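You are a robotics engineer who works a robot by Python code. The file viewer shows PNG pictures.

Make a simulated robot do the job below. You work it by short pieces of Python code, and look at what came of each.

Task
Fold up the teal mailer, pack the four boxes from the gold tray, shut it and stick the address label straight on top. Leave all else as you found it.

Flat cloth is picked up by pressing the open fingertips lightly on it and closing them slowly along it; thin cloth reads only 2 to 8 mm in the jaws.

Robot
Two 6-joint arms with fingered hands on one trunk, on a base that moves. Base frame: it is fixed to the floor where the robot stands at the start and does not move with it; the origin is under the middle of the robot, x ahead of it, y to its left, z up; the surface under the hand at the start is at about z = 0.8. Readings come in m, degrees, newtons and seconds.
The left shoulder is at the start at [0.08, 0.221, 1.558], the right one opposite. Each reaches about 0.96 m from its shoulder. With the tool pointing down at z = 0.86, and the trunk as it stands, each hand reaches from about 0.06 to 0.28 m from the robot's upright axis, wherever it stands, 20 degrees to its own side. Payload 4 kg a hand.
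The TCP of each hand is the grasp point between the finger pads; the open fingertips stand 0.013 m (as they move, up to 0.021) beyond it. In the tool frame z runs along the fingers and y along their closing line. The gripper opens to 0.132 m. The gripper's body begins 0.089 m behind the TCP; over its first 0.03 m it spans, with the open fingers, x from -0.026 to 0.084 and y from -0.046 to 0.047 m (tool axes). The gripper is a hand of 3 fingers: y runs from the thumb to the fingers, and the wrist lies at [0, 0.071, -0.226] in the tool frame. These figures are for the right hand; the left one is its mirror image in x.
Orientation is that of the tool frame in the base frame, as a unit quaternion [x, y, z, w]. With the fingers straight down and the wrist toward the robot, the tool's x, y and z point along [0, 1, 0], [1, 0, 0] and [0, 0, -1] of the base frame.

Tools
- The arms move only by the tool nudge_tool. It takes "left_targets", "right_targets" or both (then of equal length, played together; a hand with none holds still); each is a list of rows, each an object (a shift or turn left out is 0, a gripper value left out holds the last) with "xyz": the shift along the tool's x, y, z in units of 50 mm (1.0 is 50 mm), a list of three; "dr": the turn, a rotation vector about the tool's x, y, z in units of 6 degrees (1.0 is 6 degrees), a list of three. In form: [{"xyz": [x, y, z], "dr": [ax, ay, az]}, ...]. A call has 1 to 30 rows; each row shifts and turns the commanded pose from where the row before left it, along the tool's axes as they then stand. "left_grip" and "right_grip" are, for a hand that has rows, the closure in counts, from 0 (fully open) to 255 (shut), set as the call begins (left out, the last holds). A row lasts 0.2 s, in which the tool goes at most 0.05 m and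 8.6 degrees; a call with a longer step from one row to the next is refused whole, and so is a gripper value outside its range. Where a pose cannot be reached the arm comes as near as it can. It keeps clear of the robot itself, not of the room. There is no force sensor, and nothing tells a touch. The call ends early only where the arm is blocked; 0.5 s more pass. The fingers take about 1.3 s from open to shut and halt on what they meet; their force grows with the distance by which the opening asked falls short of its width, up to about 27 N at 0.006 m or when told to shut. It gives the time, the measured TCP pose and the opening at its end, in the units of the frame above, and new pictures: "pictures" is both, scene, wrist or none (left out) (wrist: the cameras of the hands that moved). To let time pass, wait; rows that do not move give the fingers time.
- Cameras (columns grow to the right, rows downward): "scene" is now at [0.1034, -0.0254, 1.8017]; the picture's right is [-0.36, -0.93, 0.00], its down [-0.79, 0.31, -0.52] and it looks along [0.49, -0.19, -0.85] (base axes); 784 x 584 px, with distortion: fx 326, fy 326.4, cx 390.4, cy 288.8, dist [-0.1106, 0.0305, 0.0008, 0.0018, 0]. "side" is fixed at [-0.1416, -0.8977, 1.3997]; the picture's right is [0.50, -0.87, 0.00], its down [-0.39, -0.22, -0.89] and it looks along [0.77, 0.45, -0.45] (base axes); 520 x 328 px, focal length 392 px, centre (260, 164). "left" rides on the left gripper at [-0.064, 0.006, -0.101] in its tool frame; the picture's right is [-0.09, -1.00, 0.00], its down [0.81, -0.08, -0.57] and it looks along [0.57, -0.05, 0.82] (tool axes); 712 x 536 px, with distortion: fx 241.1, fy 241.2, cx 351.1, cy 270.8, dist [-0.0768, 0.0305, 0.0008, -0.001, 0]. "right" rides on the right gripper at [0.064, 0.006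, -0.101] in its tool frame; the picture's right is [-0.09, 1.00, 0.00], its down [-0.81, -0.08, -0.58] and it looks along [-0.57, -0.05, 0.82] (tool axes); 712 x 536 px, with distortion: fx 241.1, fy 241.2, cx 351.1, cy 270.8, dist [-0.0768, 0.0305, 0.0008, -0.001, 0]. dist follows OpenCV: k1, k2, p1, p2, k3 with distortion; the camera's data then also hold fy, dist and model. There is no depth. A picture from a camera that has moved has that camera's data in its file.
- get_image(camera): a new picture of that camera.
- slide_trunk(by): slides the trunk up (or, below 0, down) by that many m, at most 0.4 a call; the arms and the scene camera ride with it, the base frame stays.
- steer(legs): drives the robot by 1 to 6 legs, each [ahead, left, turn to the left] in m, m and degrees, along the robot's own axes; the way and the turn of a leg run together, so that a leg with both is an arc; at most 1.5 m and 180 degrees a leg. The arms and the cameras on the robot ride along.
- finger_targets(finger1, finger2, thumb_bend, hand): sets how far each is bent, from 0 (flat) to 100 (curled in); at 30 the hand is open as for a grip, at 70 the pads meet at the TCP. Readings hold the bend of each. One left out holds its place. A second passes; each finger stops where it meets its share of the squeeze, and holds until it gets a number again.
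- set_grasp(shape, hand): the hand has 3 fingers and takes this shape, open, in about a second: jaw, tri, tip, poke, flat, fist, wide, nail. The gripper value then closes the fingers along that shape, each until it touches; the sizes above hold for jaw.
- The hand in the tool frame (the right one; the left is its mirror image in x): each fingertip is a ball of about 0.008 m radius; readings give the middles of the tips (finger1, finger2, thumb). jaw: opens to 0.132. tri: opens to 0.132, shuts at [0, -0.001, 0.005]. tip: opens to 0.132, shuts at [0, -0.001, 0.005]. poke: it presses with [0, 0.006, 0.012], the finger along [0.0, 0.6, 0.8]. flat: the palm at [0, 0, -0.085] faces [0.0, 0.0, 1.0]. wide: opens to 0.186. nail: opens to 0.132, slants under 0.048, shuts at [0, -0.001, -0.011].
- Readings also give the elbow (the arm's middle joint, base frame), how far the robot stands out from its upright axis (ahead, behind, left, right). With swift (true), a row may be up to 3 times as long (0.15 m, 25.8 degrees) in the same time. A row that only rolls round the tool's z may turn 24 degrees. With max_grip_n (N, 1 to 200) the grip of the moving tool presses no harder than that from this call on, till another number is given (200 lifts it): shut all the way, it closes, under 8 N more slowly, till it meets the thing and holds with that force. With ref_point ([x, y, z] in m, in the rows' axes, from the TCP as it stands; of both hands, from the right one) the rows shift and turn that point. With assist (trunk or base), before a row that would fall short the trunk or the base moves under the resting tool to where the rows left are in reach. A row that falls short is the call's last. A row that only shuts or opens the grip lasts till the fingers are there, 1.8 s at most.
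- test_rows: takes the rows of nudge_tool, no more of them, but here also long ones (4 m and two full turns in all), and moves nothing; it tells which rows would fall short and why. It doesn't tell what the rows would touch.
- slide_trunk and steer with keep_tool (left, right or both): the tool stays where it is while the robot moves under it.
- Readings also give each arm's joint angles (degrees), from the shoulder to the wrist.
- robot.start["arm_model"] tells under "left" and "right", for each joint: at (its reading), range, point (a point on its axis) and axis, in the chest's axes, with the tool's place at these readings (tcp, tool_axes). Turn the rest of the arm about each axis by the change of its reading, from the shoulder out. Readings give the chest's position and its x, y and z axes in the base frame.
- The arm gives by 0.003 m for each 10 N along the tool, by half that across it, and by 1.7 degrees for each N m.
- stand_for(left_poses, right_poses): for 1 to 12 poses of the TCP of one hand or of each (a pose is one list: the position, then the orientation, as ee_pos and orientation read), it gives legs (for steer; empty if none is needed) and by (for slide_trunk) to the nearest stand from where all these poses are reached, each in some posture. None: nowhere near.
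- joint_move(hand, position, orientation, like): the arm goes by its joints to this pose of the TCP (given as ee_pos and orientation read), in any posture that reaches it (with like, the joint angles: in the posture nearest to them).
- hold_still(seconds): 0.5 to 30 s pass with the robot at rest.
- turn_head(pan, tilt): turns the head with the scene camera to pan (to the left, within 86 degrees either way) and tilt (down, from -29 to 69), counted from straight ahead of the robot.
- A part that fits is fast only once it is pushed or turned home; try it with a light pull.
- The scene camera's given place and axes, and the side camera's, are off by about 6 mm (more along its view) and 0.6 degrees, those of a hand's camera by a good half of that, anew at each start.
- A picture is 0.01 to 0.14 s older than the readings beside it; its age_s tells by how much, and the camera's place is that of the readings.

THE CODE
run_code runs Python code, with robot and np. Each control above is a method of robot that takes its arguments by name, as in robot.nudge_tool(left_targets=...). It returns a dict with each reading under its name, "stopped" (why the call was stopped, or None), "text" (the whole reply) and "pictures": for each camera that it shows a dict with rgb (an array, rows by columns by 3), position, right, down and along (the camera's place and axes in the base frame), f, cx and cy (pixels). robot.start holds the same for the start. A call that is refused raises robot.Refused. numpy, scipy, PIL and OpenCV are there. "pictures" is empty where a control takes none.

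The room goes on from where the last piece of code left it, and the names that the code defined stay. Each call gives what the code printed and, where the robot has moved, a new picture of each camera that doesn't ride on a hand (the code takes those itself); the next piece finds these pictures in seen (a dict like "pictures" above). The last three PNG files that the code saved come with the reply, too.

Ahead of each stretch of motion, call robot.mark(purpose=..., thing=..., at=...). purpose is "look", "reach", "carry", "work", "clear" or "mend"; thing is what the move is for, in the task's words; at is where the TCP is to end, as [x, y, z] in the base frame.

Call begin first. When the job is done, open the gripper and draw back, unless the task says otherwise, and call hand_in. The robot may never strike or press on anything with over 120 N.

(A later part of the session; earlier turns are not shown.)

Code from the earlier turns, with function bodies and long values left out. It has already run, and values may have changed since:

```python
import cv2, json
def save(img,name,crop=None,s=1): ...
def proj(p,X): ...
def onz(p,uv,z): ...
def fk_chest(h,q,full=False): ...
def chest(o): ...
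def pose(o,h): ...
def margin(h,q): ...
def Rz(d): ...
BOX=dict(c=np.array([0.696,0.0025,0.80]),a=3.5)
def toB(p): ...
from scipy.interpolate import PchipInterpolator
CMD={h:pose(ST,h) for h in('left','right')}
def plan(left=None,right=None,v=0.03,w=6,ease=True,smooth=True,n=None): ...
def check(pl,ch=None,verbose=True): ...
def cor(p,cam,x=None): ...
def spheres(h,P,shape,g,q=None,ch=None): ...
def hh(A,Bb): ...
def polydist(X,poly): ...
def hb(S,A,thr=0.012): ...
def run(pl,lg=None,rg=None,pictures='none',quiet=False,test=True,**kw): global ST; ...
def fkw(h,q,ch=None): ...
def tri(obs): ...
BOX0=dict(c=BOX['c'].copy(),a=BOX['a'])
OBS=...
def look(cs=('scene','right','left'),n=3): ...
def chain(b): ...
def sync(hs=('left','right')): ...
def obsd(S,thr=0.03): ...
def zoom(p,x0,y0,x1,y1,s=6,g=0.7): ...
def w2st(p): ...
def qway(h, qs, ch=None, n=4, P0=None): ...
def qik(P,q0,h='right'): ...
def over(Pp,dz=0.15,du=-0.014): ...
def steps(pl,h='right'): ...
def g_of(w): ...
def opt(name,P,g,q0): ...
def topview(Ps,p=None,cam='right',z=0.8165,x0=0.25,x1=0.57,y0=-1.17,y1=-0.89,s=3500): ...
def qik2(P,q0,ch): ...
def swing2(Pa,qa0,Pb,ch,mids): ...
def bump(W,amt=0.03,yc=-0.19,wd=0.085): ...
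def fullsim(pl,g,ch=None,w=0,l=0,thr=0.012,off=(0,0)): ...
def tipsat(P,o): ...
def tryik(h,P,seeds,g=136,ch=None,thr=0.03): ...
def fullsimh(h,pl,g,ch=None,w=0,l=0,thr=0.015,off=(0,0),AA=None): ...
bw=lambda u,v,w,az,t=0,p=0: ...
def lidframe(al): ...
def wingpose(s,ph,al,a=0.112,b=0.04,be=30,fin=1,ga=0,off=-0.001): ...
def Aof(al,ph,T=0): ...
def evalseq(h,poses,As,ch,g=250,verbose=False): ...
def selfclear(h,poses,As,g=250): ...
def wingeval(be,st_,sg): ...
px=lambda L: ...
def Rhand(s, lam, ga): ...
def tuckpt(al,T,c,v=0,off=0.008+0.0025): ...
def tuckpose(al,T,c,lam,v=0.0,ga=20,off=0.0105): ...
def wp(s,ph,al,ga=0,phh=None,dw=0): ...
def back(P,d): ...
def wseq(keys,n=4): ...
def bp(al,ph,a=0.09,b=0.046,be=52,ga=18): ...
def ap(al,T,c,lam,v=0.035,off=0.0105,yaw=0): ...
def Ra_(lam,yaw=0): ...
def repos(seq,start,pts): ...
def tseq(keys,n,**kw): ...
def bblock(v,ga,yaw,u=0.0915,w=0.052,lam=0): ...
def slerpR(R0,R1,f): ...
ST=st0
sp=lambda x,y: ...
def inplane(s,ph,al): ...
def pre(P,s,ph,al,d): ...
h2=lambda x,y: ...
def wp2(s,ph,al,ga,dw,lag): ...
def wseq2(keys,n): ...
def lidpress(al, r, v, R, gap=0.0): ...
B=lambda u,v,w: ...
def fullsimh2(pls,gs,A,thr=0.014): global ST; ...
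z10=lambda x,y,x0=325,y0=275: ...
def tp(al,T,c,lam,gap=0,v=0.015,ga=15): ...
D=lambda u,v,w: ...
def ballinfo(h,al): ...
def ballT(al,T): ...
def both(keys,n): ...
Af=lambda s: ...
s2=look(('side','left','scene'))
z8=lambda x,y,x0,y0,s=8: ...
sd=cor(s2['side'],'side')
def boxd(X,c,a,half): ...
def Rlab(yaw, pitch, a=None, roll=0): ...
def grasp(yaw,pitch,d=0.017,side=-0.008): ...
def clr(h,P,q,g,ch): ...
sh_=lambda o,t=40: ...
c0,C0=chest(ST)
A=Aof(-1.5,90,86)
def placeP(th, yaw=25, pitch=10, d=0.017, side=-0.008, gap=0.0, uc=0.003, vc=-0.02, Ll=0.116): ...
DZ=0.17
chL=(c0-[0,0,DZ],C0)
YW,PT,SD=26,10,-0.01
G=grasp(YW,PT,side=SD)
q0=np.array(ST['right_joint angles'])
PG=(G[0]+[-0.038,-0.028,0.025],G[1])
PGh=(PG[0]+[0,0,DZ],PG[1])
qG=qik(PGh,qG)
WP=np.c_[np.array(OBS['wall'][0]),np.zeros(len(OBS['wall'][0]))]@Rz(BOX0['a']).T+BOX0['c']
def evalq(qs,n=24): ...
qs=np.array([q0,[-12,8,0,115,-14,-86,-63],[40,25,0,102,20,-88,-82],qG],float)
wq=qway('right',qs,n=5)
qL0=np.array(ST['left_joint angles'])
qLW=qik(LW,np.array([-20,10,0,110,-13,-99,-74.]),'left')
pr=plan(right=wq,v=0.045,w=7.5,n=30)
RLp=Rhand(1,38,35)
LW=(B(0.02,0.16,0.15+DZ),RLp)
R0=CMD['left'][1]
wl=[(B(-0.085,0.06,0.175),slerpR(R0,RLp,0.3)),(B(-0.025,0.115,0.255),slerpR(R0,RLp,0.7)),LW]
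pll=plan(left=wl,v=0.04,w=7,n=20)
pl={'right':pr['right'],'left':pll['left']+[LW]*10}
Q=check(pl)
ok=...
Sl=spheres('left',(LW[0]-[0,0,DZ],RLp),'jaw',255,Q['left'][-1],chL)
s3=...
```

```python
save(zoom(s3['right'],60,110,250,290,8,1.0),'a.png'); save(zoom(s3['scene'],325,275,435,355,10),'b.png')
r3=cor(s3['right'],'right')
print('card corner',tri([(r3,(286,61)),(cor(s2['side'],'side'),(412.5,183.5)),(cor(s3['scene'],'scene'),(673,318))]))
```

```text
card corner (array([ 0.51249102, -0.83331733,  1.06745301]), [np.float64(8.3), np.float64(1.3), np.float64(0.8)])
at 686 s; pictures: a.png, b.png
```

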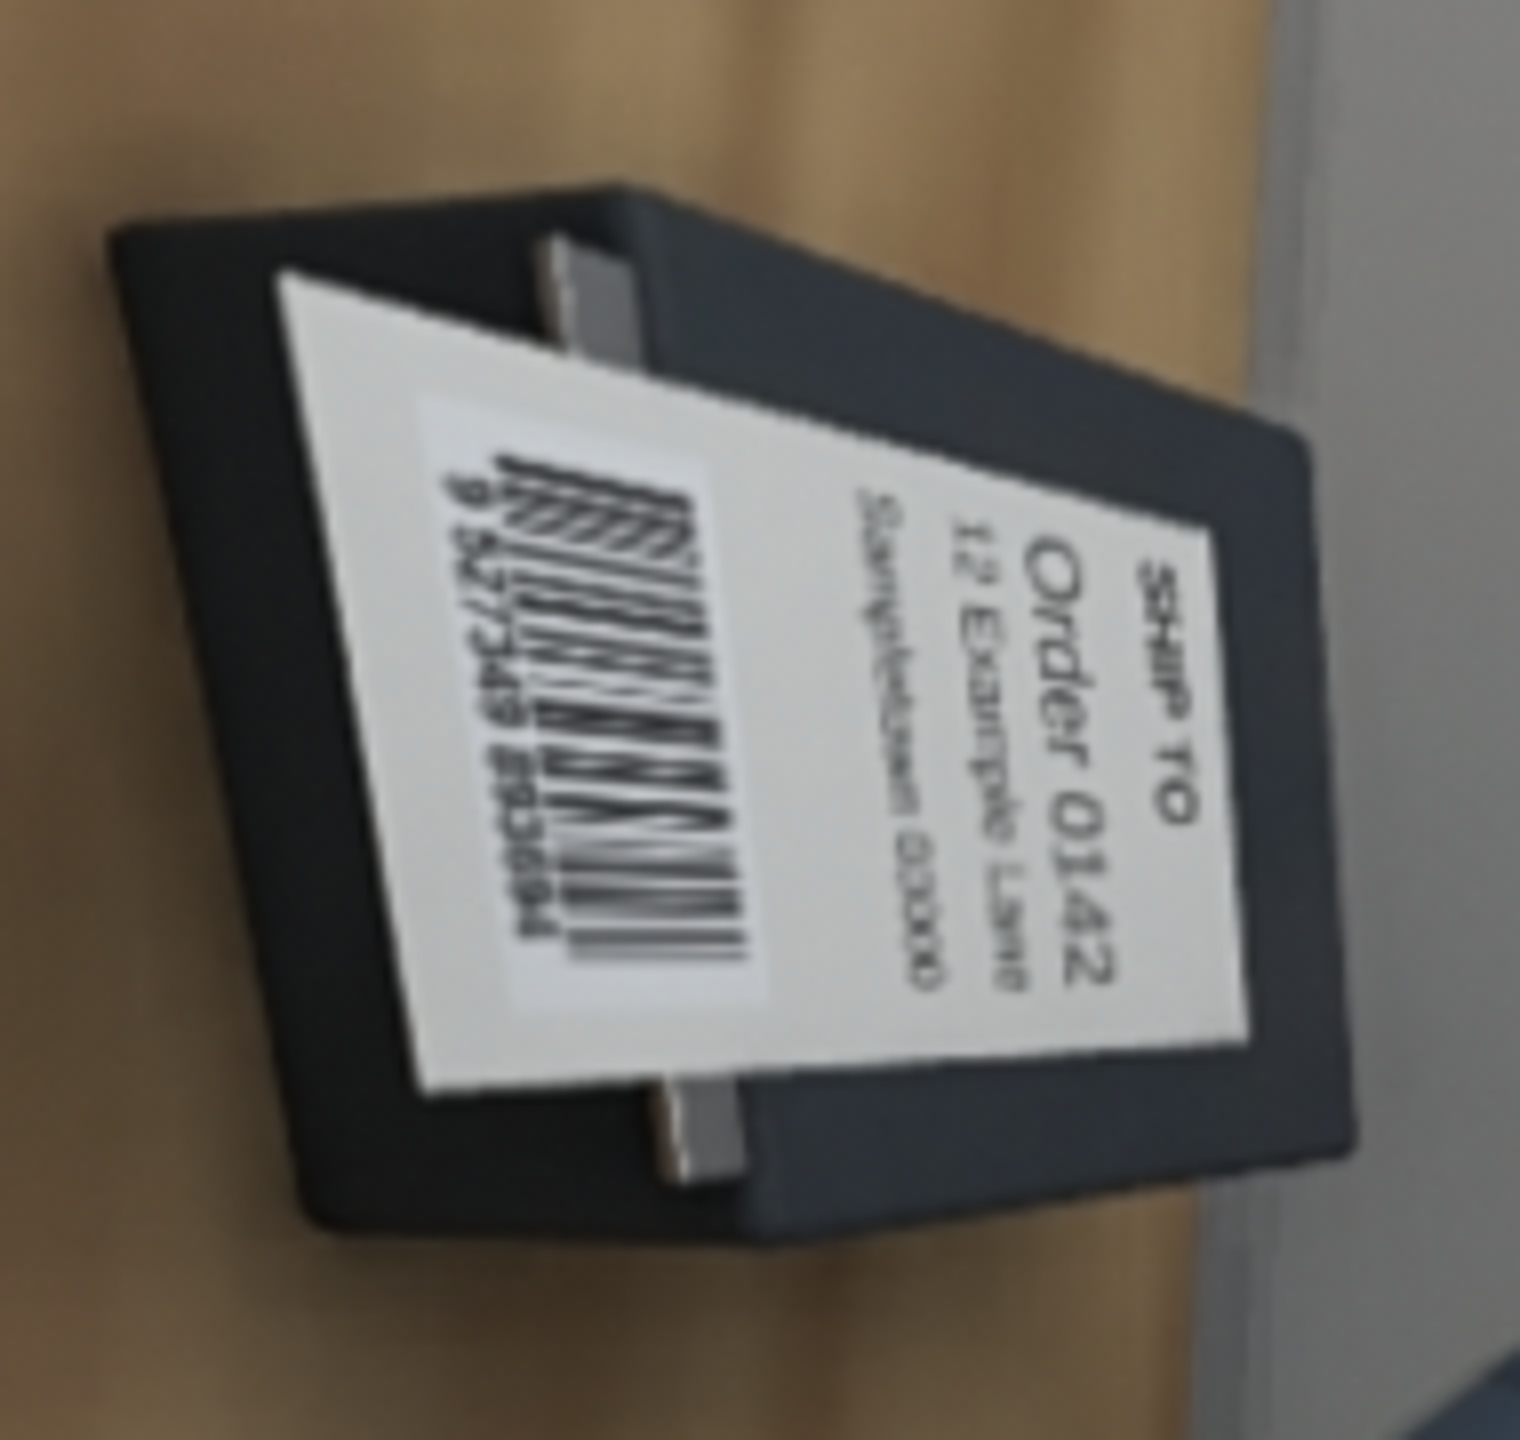

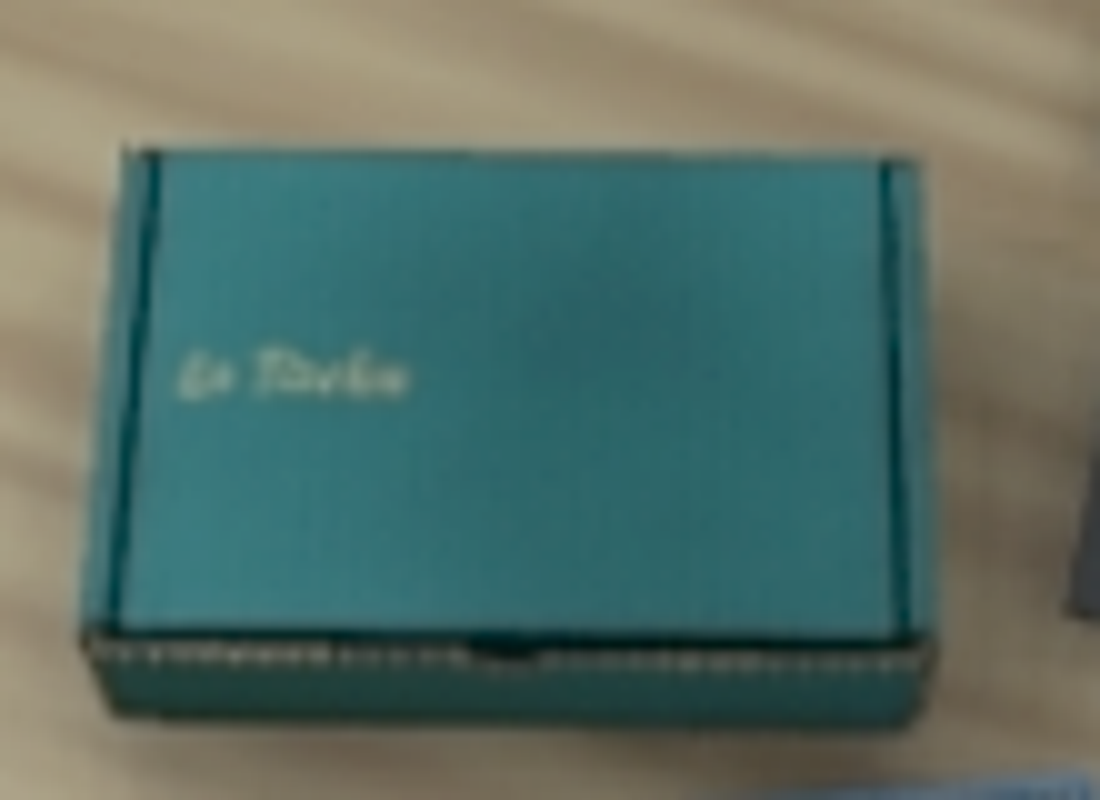

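```python
rc=dict(FL=(279,269),RL=(1210,529),RR=(1250,1041),FR=(423,1093),barL=(548,236),barR=(672,1183))
sc_=dict(RL=(288,187),RR=(572,289),FR=(447,510),FL=(146,385),barL=(137,327),barR=(515,476))
LC={}
for k in rc:
    LC[k],e=tri([(r3,z8(*rc[k],60,110)),(sd,z8(*sc_[k],385,200))]); print(k,LC[k].round(4),e, onz(r3,[z8(*rc[k],60,110)],0.878).round(4))
ax=(LC['RL']+LC['RR']-LC['FL']-LC['FR'])/2; print(np.linalg.norm(ax),np.degrees(np.arctan2(ax[1],ax[0])),np.linalg.norm(LC['FL']-LC['FR']),np.linalg.norm(LC['RL']-LC['RR']))
q=cor(s3['scene'],'scene')
for nm,p,w in(('lidRL',(162,153),0.076),('lidRR',(880,160),0.076),('lidFR',(893,637),0.071),('lidFL',(122,626),0.071),('logoR',(412,385),0.074),('Fb',(115,715),-0.002),('Fb',(910,724),-0.002)):
    print(nm,toB(onz(q,[z10(*p)],BOX['c'][2]+w)[0]).round(4))
```

```text
FL [ 0.5846 -0.8305  0.8786] [np.float64(0.8), np.float64(0.3)] [[ 0.5849 -0.8309  0.878 ]]
RL [ 0.6914 -0.8468  0.8831] [np.float64(0.4), np.float64(0.2)] [[ 0.6975 -0.8466  0.878 ]]
RR [ 0.6845 -0.9223  0.88  ] [np.float64(0.2), np.float64(0.1)] [[ 0.6866 -0.9225  0.878 ]]
FR [ 0.5743 -0.906   0.8769] [np.float64(0.3), np.float64(0.1)] [[ 0.5737 -0.906   0.878 ]]
barL [ 0.6095 -0.8227  0.8782] [np.float64(0.4), np.float64(0.2)] [[ 0.6095 -0.823   0.878 ]]
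barR [ 0.592  -0.9195  0.8807] [np.float64(0.9), np.float64(0.4)] [[ 0.5944 -0.9208  0.878 ]]
0.10979815679717114 -8.554184788111085 0.07622999881488907 0.07589911321280357
lidRL [0.0747 0.1064 0.076 ]
lidRR [ 0.0738 -0.1081  0.076 ]
lidFR [-0.0755 -0.1071  0.071 ]
lidFL [-0.0737  0.1073  0.071 ]
logoR [-0.0003  0.0289  0.074 ]
Fb [-0.0734  0.1191 -0.002 ]
Fb [-0.0747 -0.1177 -0.002 ]
at 686 s; pictures: none, as the robot has not moved
```

```python
robot.mark(purpose='reach',thing='address label',at=[float(x) for x in PG[0]])
ST=robot.slide_trunk(by=-DZ); sync(); print(ST['stopped'],ST['chest position'],ST['right_ee_pos'],PG[0].round(4),ST['left_ee_pos'])
s4=look(('scene','side','right')); r4=cor(s4['right'],'right')
im=zoom(s4['right'],0,0,712,536,2,0.8).copy()
for k in('FL','FR','RR','RL'):
    u=proj(r4,LC[k]).ravel(); cv2.circle(im,tuple(np.round((u+0.5)*2).astype(int)),4,(255,0,0),1)
save(im,'c.png')
```

```text
None [0.1213, -0.1427, 1.3137] [0.5517, -0.9077, 0.9044] [ 0.5527 -0.9097  0.9038] [0.6485, 0.04, 0.9551]
at 689 s; pictures: scene, side, c.png
```

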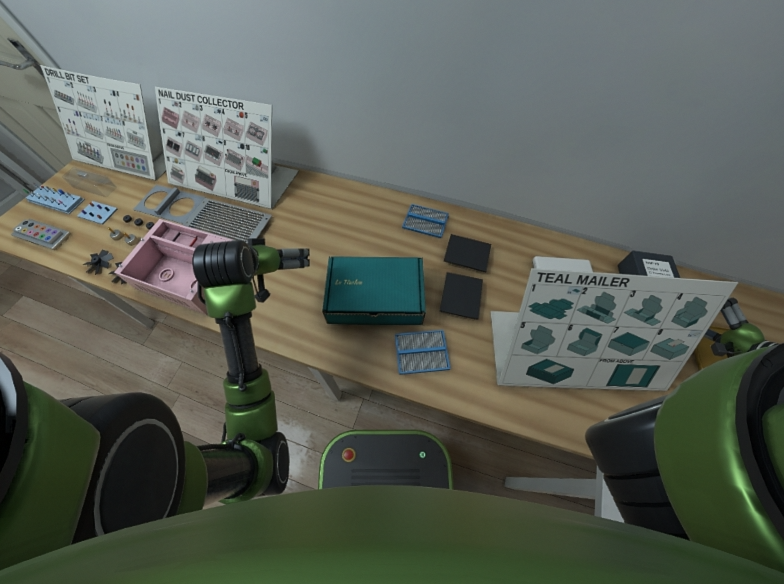

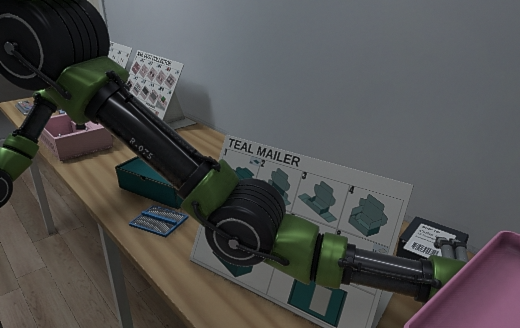

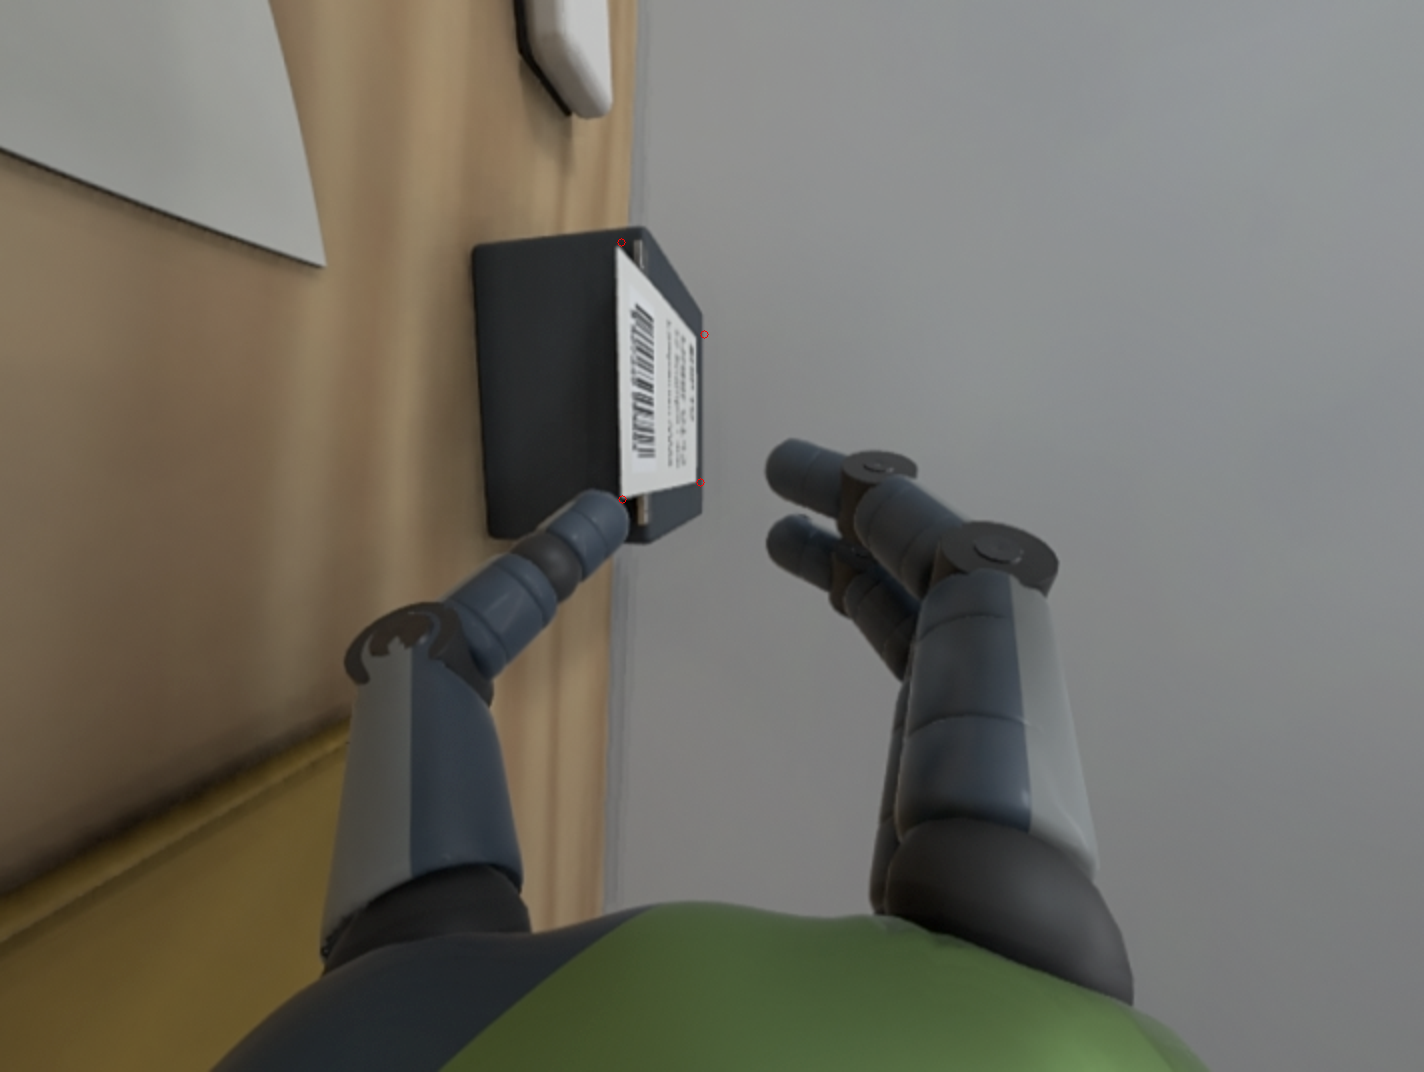

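```python
save(zoom(s4['right'],270,100,390,280,8,0.8),'a.png')
```

```text
at 689 s; pictures: a.png
```

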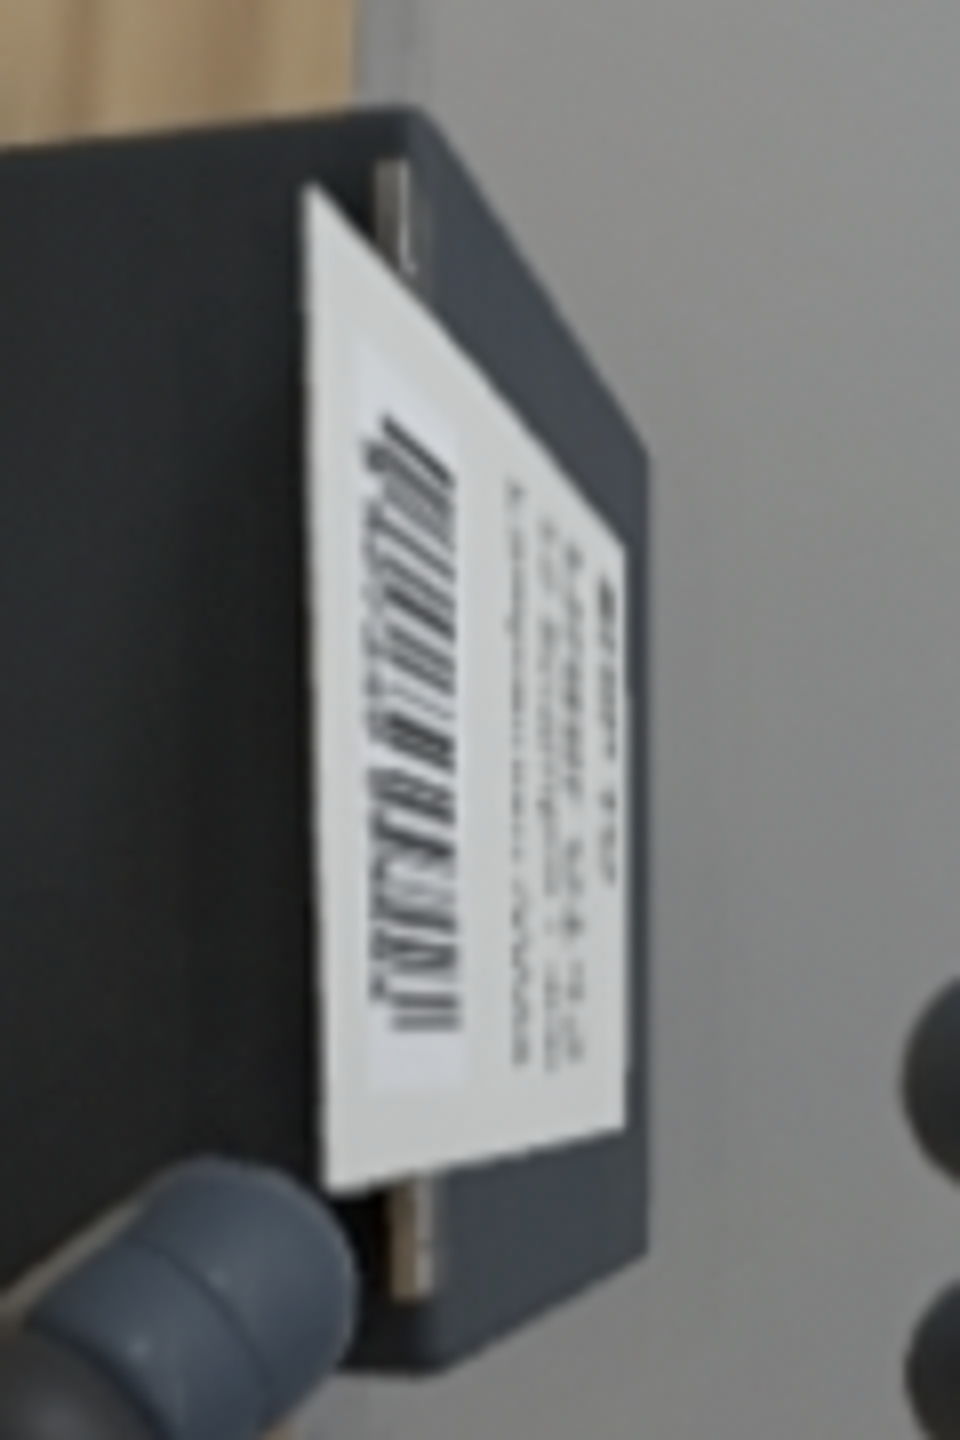

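```python
rc4=dict(FL=(309,181),RL=(625,549),RR=(626,1128),FR=(332,1192),barL=(400,160),barR=(418,1300))
rc['barL']=(560,236); rc['barR']=(686,1183)
for k in rc4:
    LC[k],e=tri([(r3,z8(*rc[k],60,110)),(r4,z8(*rc4[k],270,100))]); print(k,LC[k].round(4),e)
ax=(LC['RL']+LC['RR']-LC['FL']-LC['FR'])/2; tr=(LC['FL']+LC['RL']-LC['FR']-LC['RR'])/2
print(np.linalg.norm(ax),np.degrees(np.arctan2(ax[1],ax[0])),np.linalg.norm(tr),np.degrees(np.arctan2(-tr[0],tr[1])))
LF=(LC['FL']+LC['FR'])/2; LA=float(np.degrees(np.arctan2(ax[1],ax[0])))
for k in('barL','barR'): print(k,((LC[k]-LF)@Rz(LA)).round(4))
print(ST['right_fingertips'],[ (b,np.round(chain(b),4).tolist()) for b in(59,66,69)])
```

```text
FL [ 0.5856 -0.8308  0.877 ] [np.float64(0.3), np.float64(0.3)]
RL [ 0.6979 -0.8471  0.8777] [np.float64(0.4), np.float64(0.5)]
RR [ 0.6869 -0.9226  0.8777] [np.float64(0.0), np.float64(0.0)]
FR [ 0.5741 -0.9059  0.8775] [np.float64(0.2), np.float64(0.3)]
barL [ 0.6125 -0.8225  0.8759] [np.float64(0.4), np.float64(0.4)]
barR [ 0.5972 -0.9214  0.8763] [np.float64(0.1), np.float64(0.2)]
0.11378142110278479 -8.321310631754999 0.07613222763883037 -8.482205766262032
barL [ 0.0257  0.0502 -0.0013]
barR [ 0.0248 -0.05   -0.0009]
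[[0.0129, 0.0254, 0.0055], [-0.0119, 0.0262, 0.0052], [-0.0001, -0.0285, 0.0039]] [(59, [[0.033, -0.094], [0.0511, -0.0496], [0.0406, -0.0172], [0.0262, 0.005]]), (66, [[0.033, -0.094], [0.044, -0.0473], [0.0308, -0.016], [0.0146, 0.005]]), (69, [[0.033, -0.094], [0.0403, -0.0466], [0.0264, -0.0156], [0.0096, 0.005]])]
at 689 s; pictures: none, as the robot has not moved
```

```python
LF[2]=0.8775; LA=-8.35; PT=7; DD=0.0145; SD=-0.008
G=grasp(YW,PT,d=DD,side=SD)
W1=grasp(YW,8,d=-0.016,side=-0.028); W1=(W1[0]+[0,0,0.006],W1[1])
W2=grasp(YW,PT,d=0.0,side=-0.015)
pl=plan(right=[W1,W2,G],v=0.011,w=3); Q=check(pl)['right']
LABP=np.array([LC[k] for k in('FL','RL','RR','FR')]); BAR=(LF+Rz(LA)@np.array([0.030,0,-0.0028]),LA,np.array([0.005,0.05,0.002]))
for P,q in zip(pl['right'],Q):
    S=spheres('right',P,'jaw',195,q); print(sh_(clr('right',P,q,195,chest(ST)),35),'label',round(1000*(polydist(S[0],LABP)-S[1]).min()),'bar',round(1000*(boxd(S[0],*BAR)-S[1]).min()))
S=spheres('right',G,'jaw',(69,69)); print('shut bar',round(1000*(boxd(S[0],*BAR)-S[1]).min(),1))
robot.mark(purpose='reach',thing='address label',at=[float(x) for x in G[0]])
run(pl,rg=195)
s5=look(('right',)); r5=cor(s5['right'],'right'); im=zoom(s5['right'],156,100,556,400,3,0.8).copy()
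for k in('FL','FR','RR','RL'):
    u=proj(r5,LC[k]).ravel(); cv2.circle(im,tuple(np.round((u-[156,100]+0.5)*3).astype(int)),4,(255,0,0),1)
save(im,'c.png')
p,R=pose(ST,'right'); print(((p+np.array(ST['right_fingertips'])@R.T-LF)@Rz(LA)).round(4))
```

```text
right rows 7 min margin 26 max err 0.0002 max joint step 1 end q [ 71.  41.   0.  41.  43. -84. -95.]
{cardH: (28, cam)} label 16 bar 40
{cardH: (24, cam), table: (33, th0)} label 17 bar 39
{cardH: (20, cam), table: (26, th0)} label 19 bar 35
{cardH: (18, cam), disp: (31, f22), tray: (33, palm), table: (22, th0)} label 17 bar 27
{cardH: (21, cam), disp: (24, f22), tray: (33, palm), table: (20, th0)} label 16 bar 21
{cardH: (25, cam), disp: (17, th2), table: (20, th0)} label 16 bar 18
{cardH: (29, cam), disp: (11, th2), table: (20, th0)} label 16 bar 16
shut bar 3.0
right box [-0.028  -0.7604  0.0726] err mm [ 0.2  0.2 -1.7] deg 0.2 w 0.0302 bend [61.0, 60.0, 61.0]
[[ 0.0128  0.004   0.0214]
 [ 0.0237 -0.0163  0.0224]
 [ 0.0116 -0.0096 -0.0269]]
at 691 s; pictures: scene, side, c.png
```

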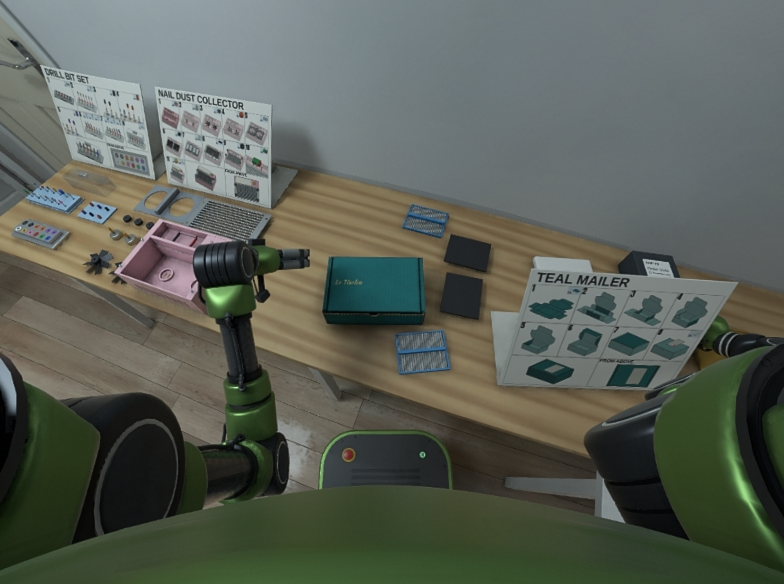

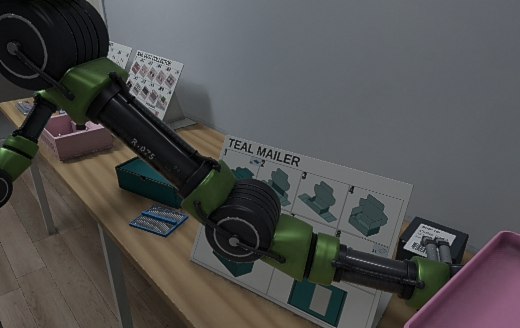

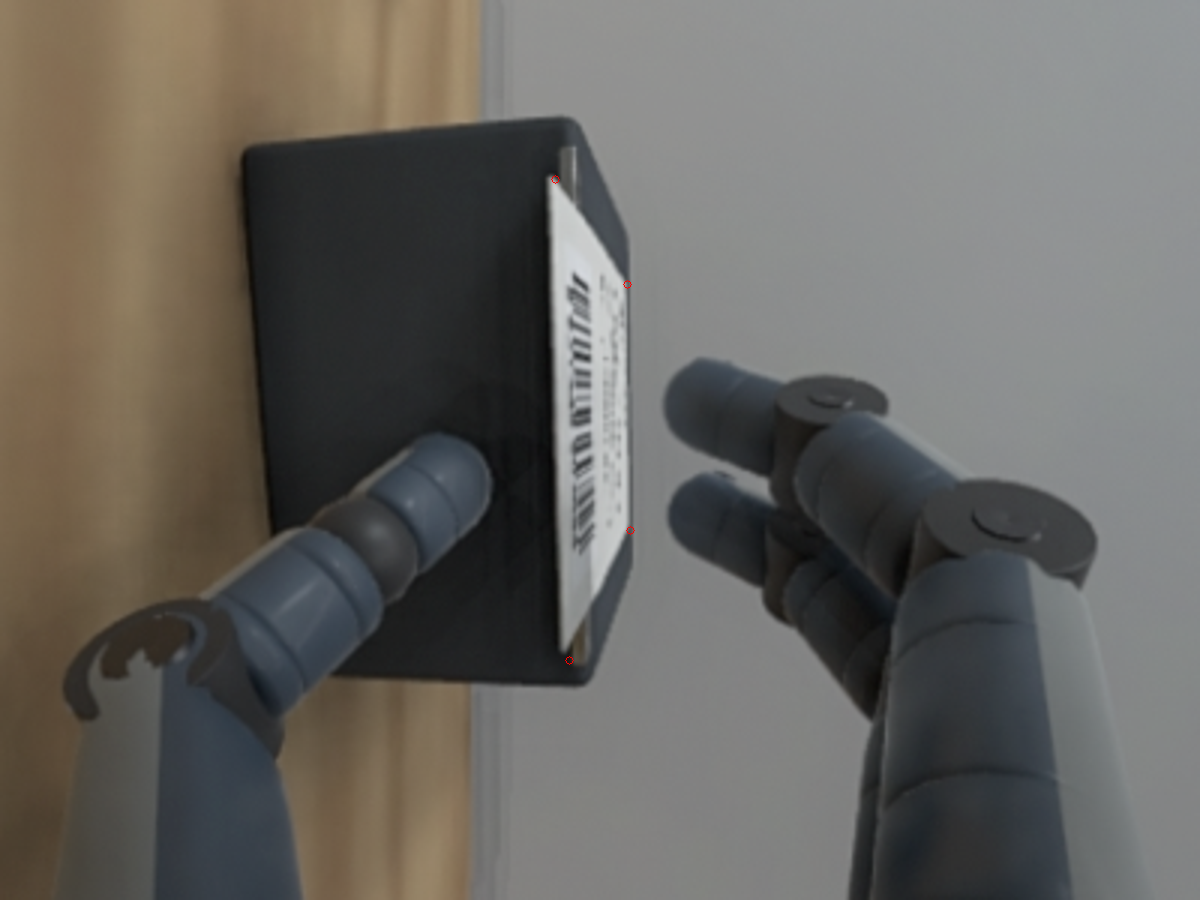

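```python
robot.mark(purpose='reach',thing='address label',at=[float(x) for x in G[0]])
run({'right':[G]},rg=255,max_grip_n=6)
def labshot(s=3,crop=(156,100,556,400)):
    global s5,r5
    s5=look(('right','side','scene')); r5=cor(s5['right'],'right'); im=zoom(s5['right'],*crop,s,0.8).copy()
    for k in('FL','FR','RR','RL'):
        u=proj(r5,LC[k]).ravel(); cv2.circle(im,tuple(np.round((u-crop[:2]+0.5)*s).astype(int)),4,(255,0,0),1)
    save(im,'c.png'); save(zoom(s5['side'],385,190,500,305,8),'b.png')
    p,R=pose(ST,'right'); print(ST['right_fingertips'],((p+np.array(ST['right_fingertips'])@R.T-LF)@Rz(LA)).round(4).tolist())
labshot()
```

```text
right box [-0.0269 -0.7622  0.0726] err mm [ 1.2 -1.6 -1.7] deg 0.2 w 0.0 bend [71.0, 71.0, 71.0]
[[0.0123, 0.0062, 0.0052], [-0.0119, 0.0066, 0.0046], [-0.0004, -0.0086, 0.0041]] [[0.0118, 0.0022, 0.0043], [0.0219, -0.0197, 0.0048], [0.0147, -0.0105, -0.0102]]
at 693 s; pictures: scene, side, c.png, b.png
```

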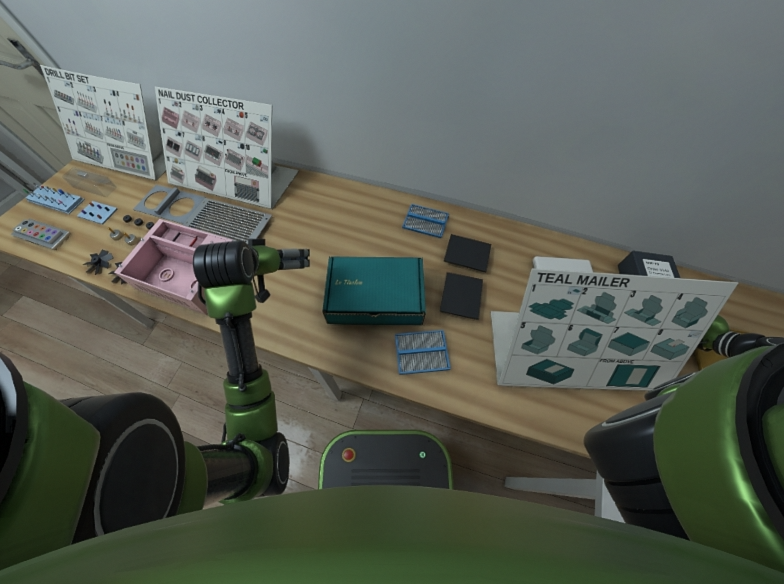

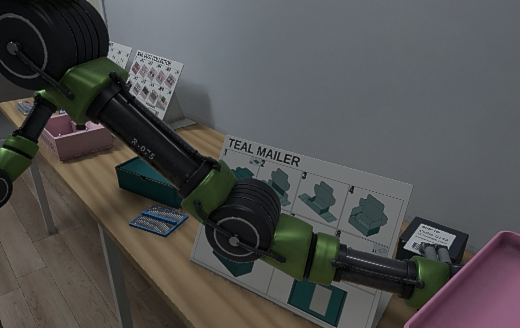

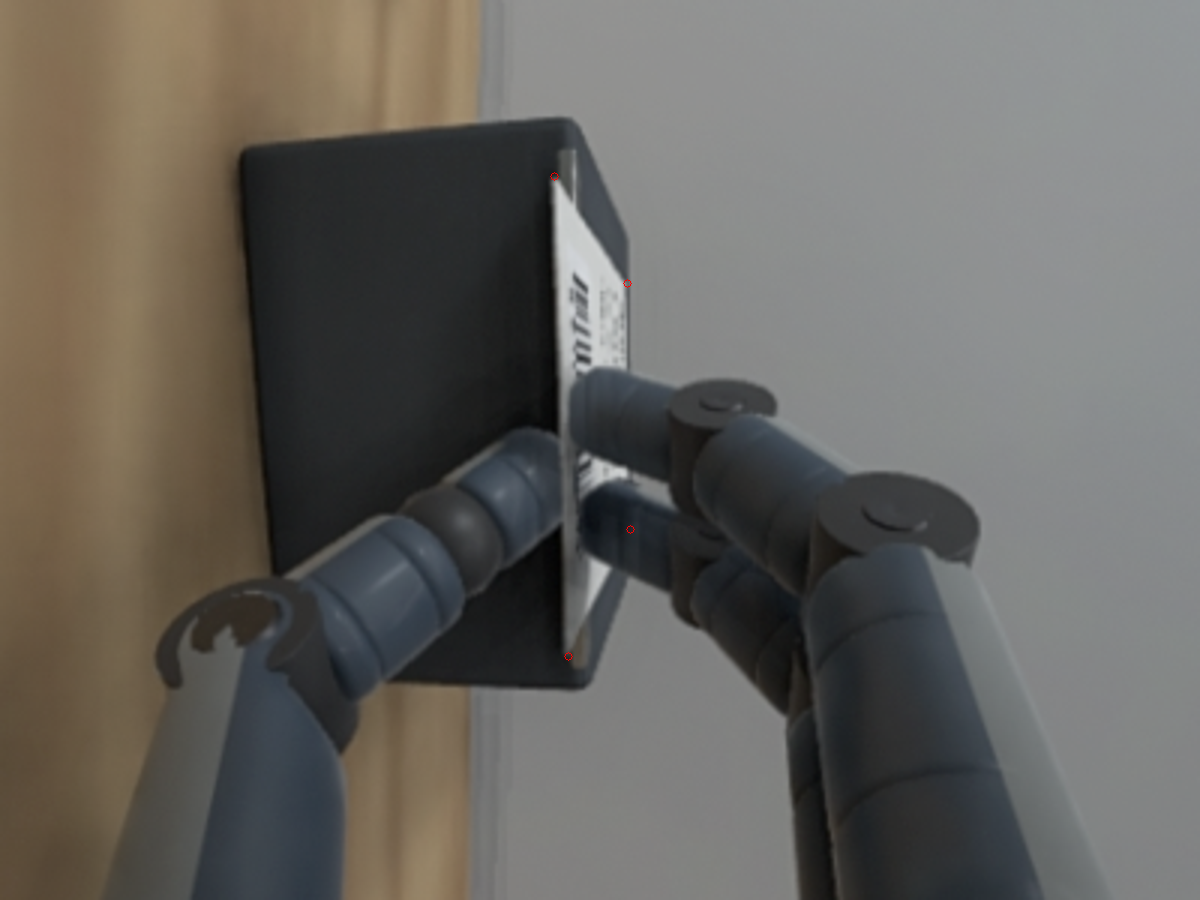

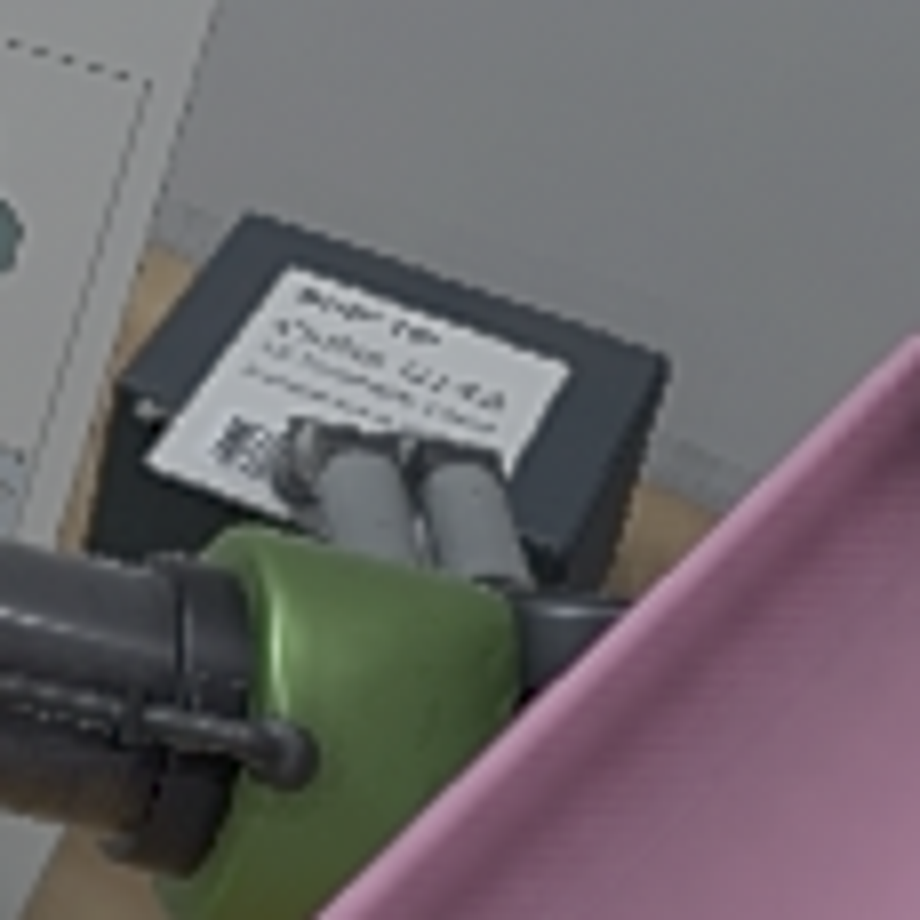

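```python
DL=lambda d,s,z:Rz(LA)@np.array([d,s,z])
seq=[(G[0]+DL(*x),G[1]) for x in[(-0.001,0,0.004),(-0.003,0,0.008),(-0.005,-0.001,0.012),(-0.007,-0.002,0.016)]]
q=check({'right':seq},verbose=False)['right'][-1]; print(sh_(clr('right',seq[-1],q,250,chest(ST))))
robot.mark(purpose='work',thing='address label',at=[float(x) for x in seq[-1][0]])
run({'right':seq}); labshot()
```

```text
{cardH: (17, cam), disp: (17, th2)}
right box [-0.0346 -0.7616  0.0891] err mm [ 0.7 -0.1 -1.2] deg 0.3 w 0.0 bend [71.0, 72.0, 72.0]
[[0.0127, 0.0043, 0.0056], [-0.0123, 0.0042, 0.0046], [-0.0006, -0.0073, 0.0035]] [[0.0041, 0.0022, 0.0188], [0.0141, -0.0208, 0.0189], [0.0067, -0.0114, 0.0076]]
at 694 s; pictures: scene, side, c.png, b.png
```

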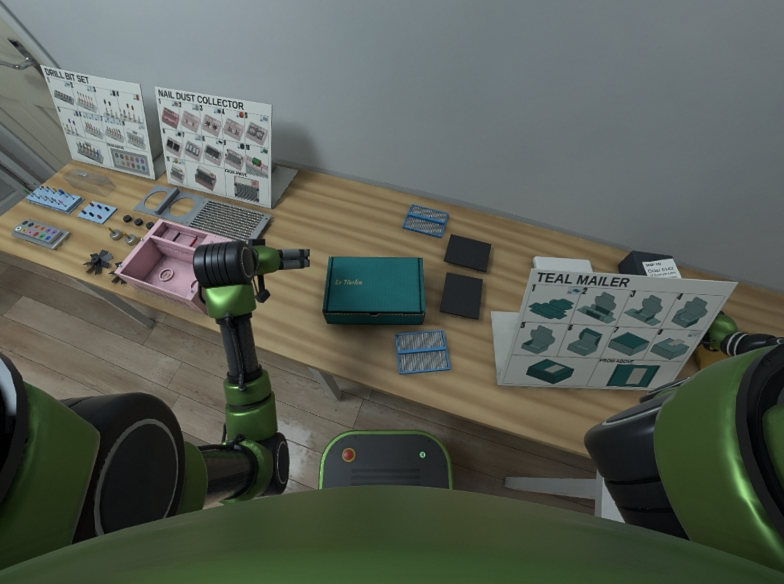

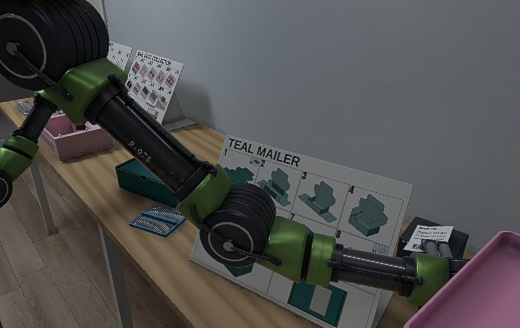

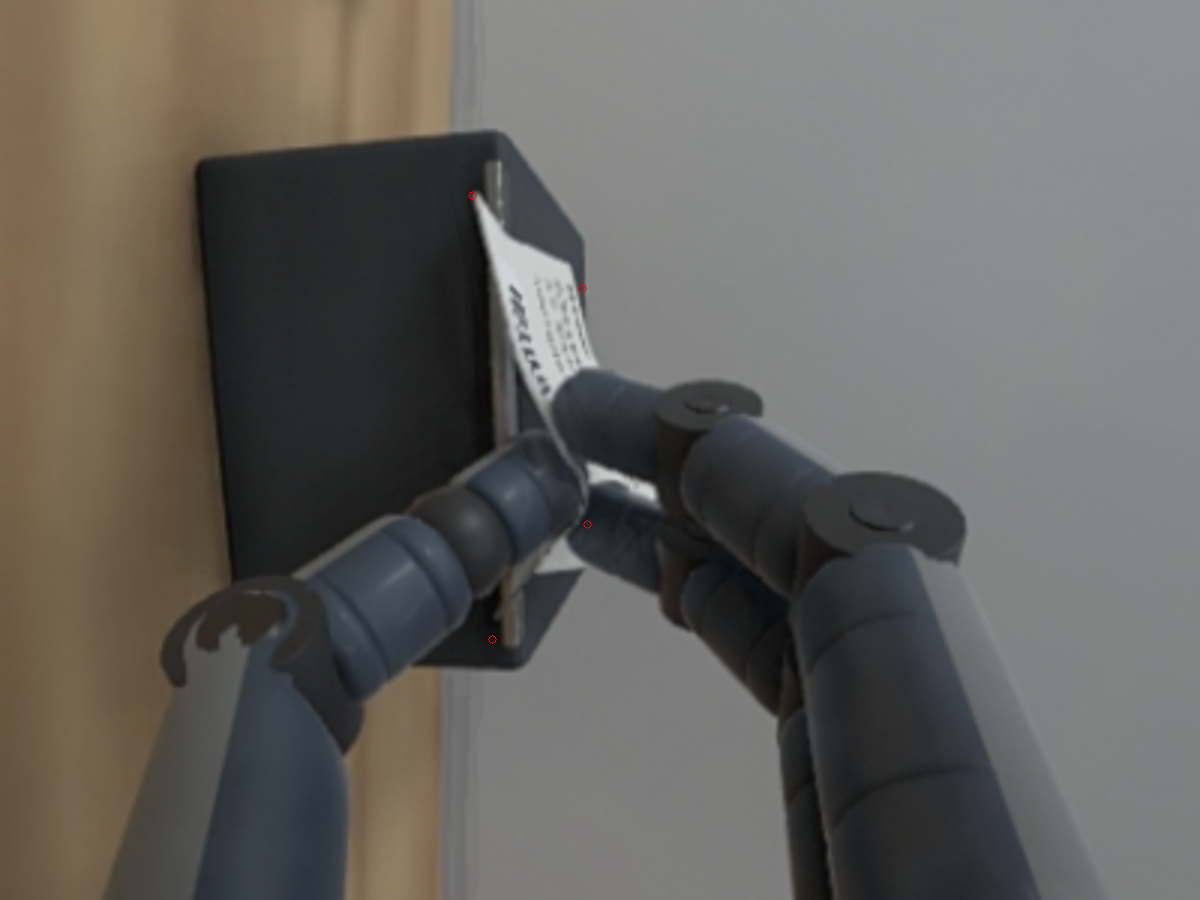

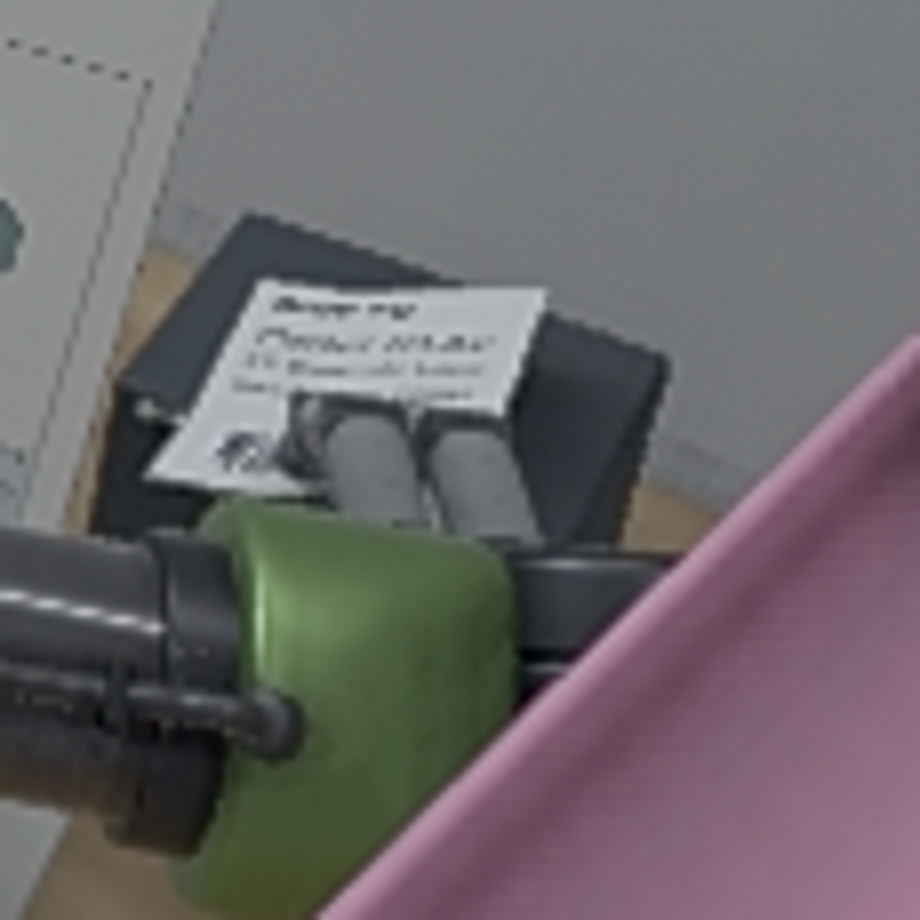

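```python
P0=CMD['right']
W1=(G[0]+DL(-0.006,-0.016,0.030),G[1]); W2=(G[0]+DL(-0.010,-0.032,0.062),G[1])
pl=plan(right=[W1,W2],v=0.012,w=3,ease=False); Q=check(pl)['right']
for P,q in zip(pl['right'],Q): print(sh_(clr('right',P,q,250,chest(ST)),50))
c1,C1=chest(ST)
for dz in np.linspace(0,DZ,6): print(round(dz,2),sh_(clr('right',(W2[0]+[0,0,dz],W2[1]),Q[-1],250,(c1+[0,0,dz],C1)),60))
```

```text
right rows 5 min margin 24 max err 0.0001 max joint step 3 end q [ 74.  45.   0.  44.  43. -91. -91.]
{cardH: (20, cam), disp: (19, th2)}
{cardH: (23, cam), disp: (24, th2)}
{cardH: (26, cam), disp: (31, th2)}
{cardH: (30, cam), disp: (40, th2)}
{cardH: (32, cam)}
0.0 {cardH: (32, cam), disp: (50, th2)}
0.03 {cardH: (34, cam)}
0.07 {cardH: (41, cam)}
0.1 {cardH: (51, cam)}
0.14 {}
0.17 {}
at 694 s; pictures: none, as the robot has not moved
```

```python
robot.mark(purpose='carry',thing='address label',at=[float(x) for x in B(-0.04,-0.03,0.16)])
run(pl)
ST=robot.slide_trunk(by=DZ); sync(); print(ST['stopped'],ST['chest position'],ST['right_ee_pos'],ST['right_fingertips'])
s6=look(('right','side','scene')); save(zoom(s6['right'],156,80,556,380,3,0.8),'c.png'); save(zoom(s6['scene'],630,240,770,380,7),'a.png'); save(zoom(s6['side'],400,90,520,230,7),'b.png')
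```

```text
right box [-0.041  -0.7906  0.1352] err mm [ 1.3  0.3 -1.1] deg 0.3 w 0.0 bend [72.0, 72.0, 72.0]
None [0.123, -0.1428, 1.4834] [0.5753, -0.9098, 1.1081] [[0.012, 0.0037, 0.0034], [-0.0123, 0.0042, 0.0046], [-0.0006, -0.0073, 0.0035]]
at 698 s; pictures: scene, side, c.png, a.png, b.png
```

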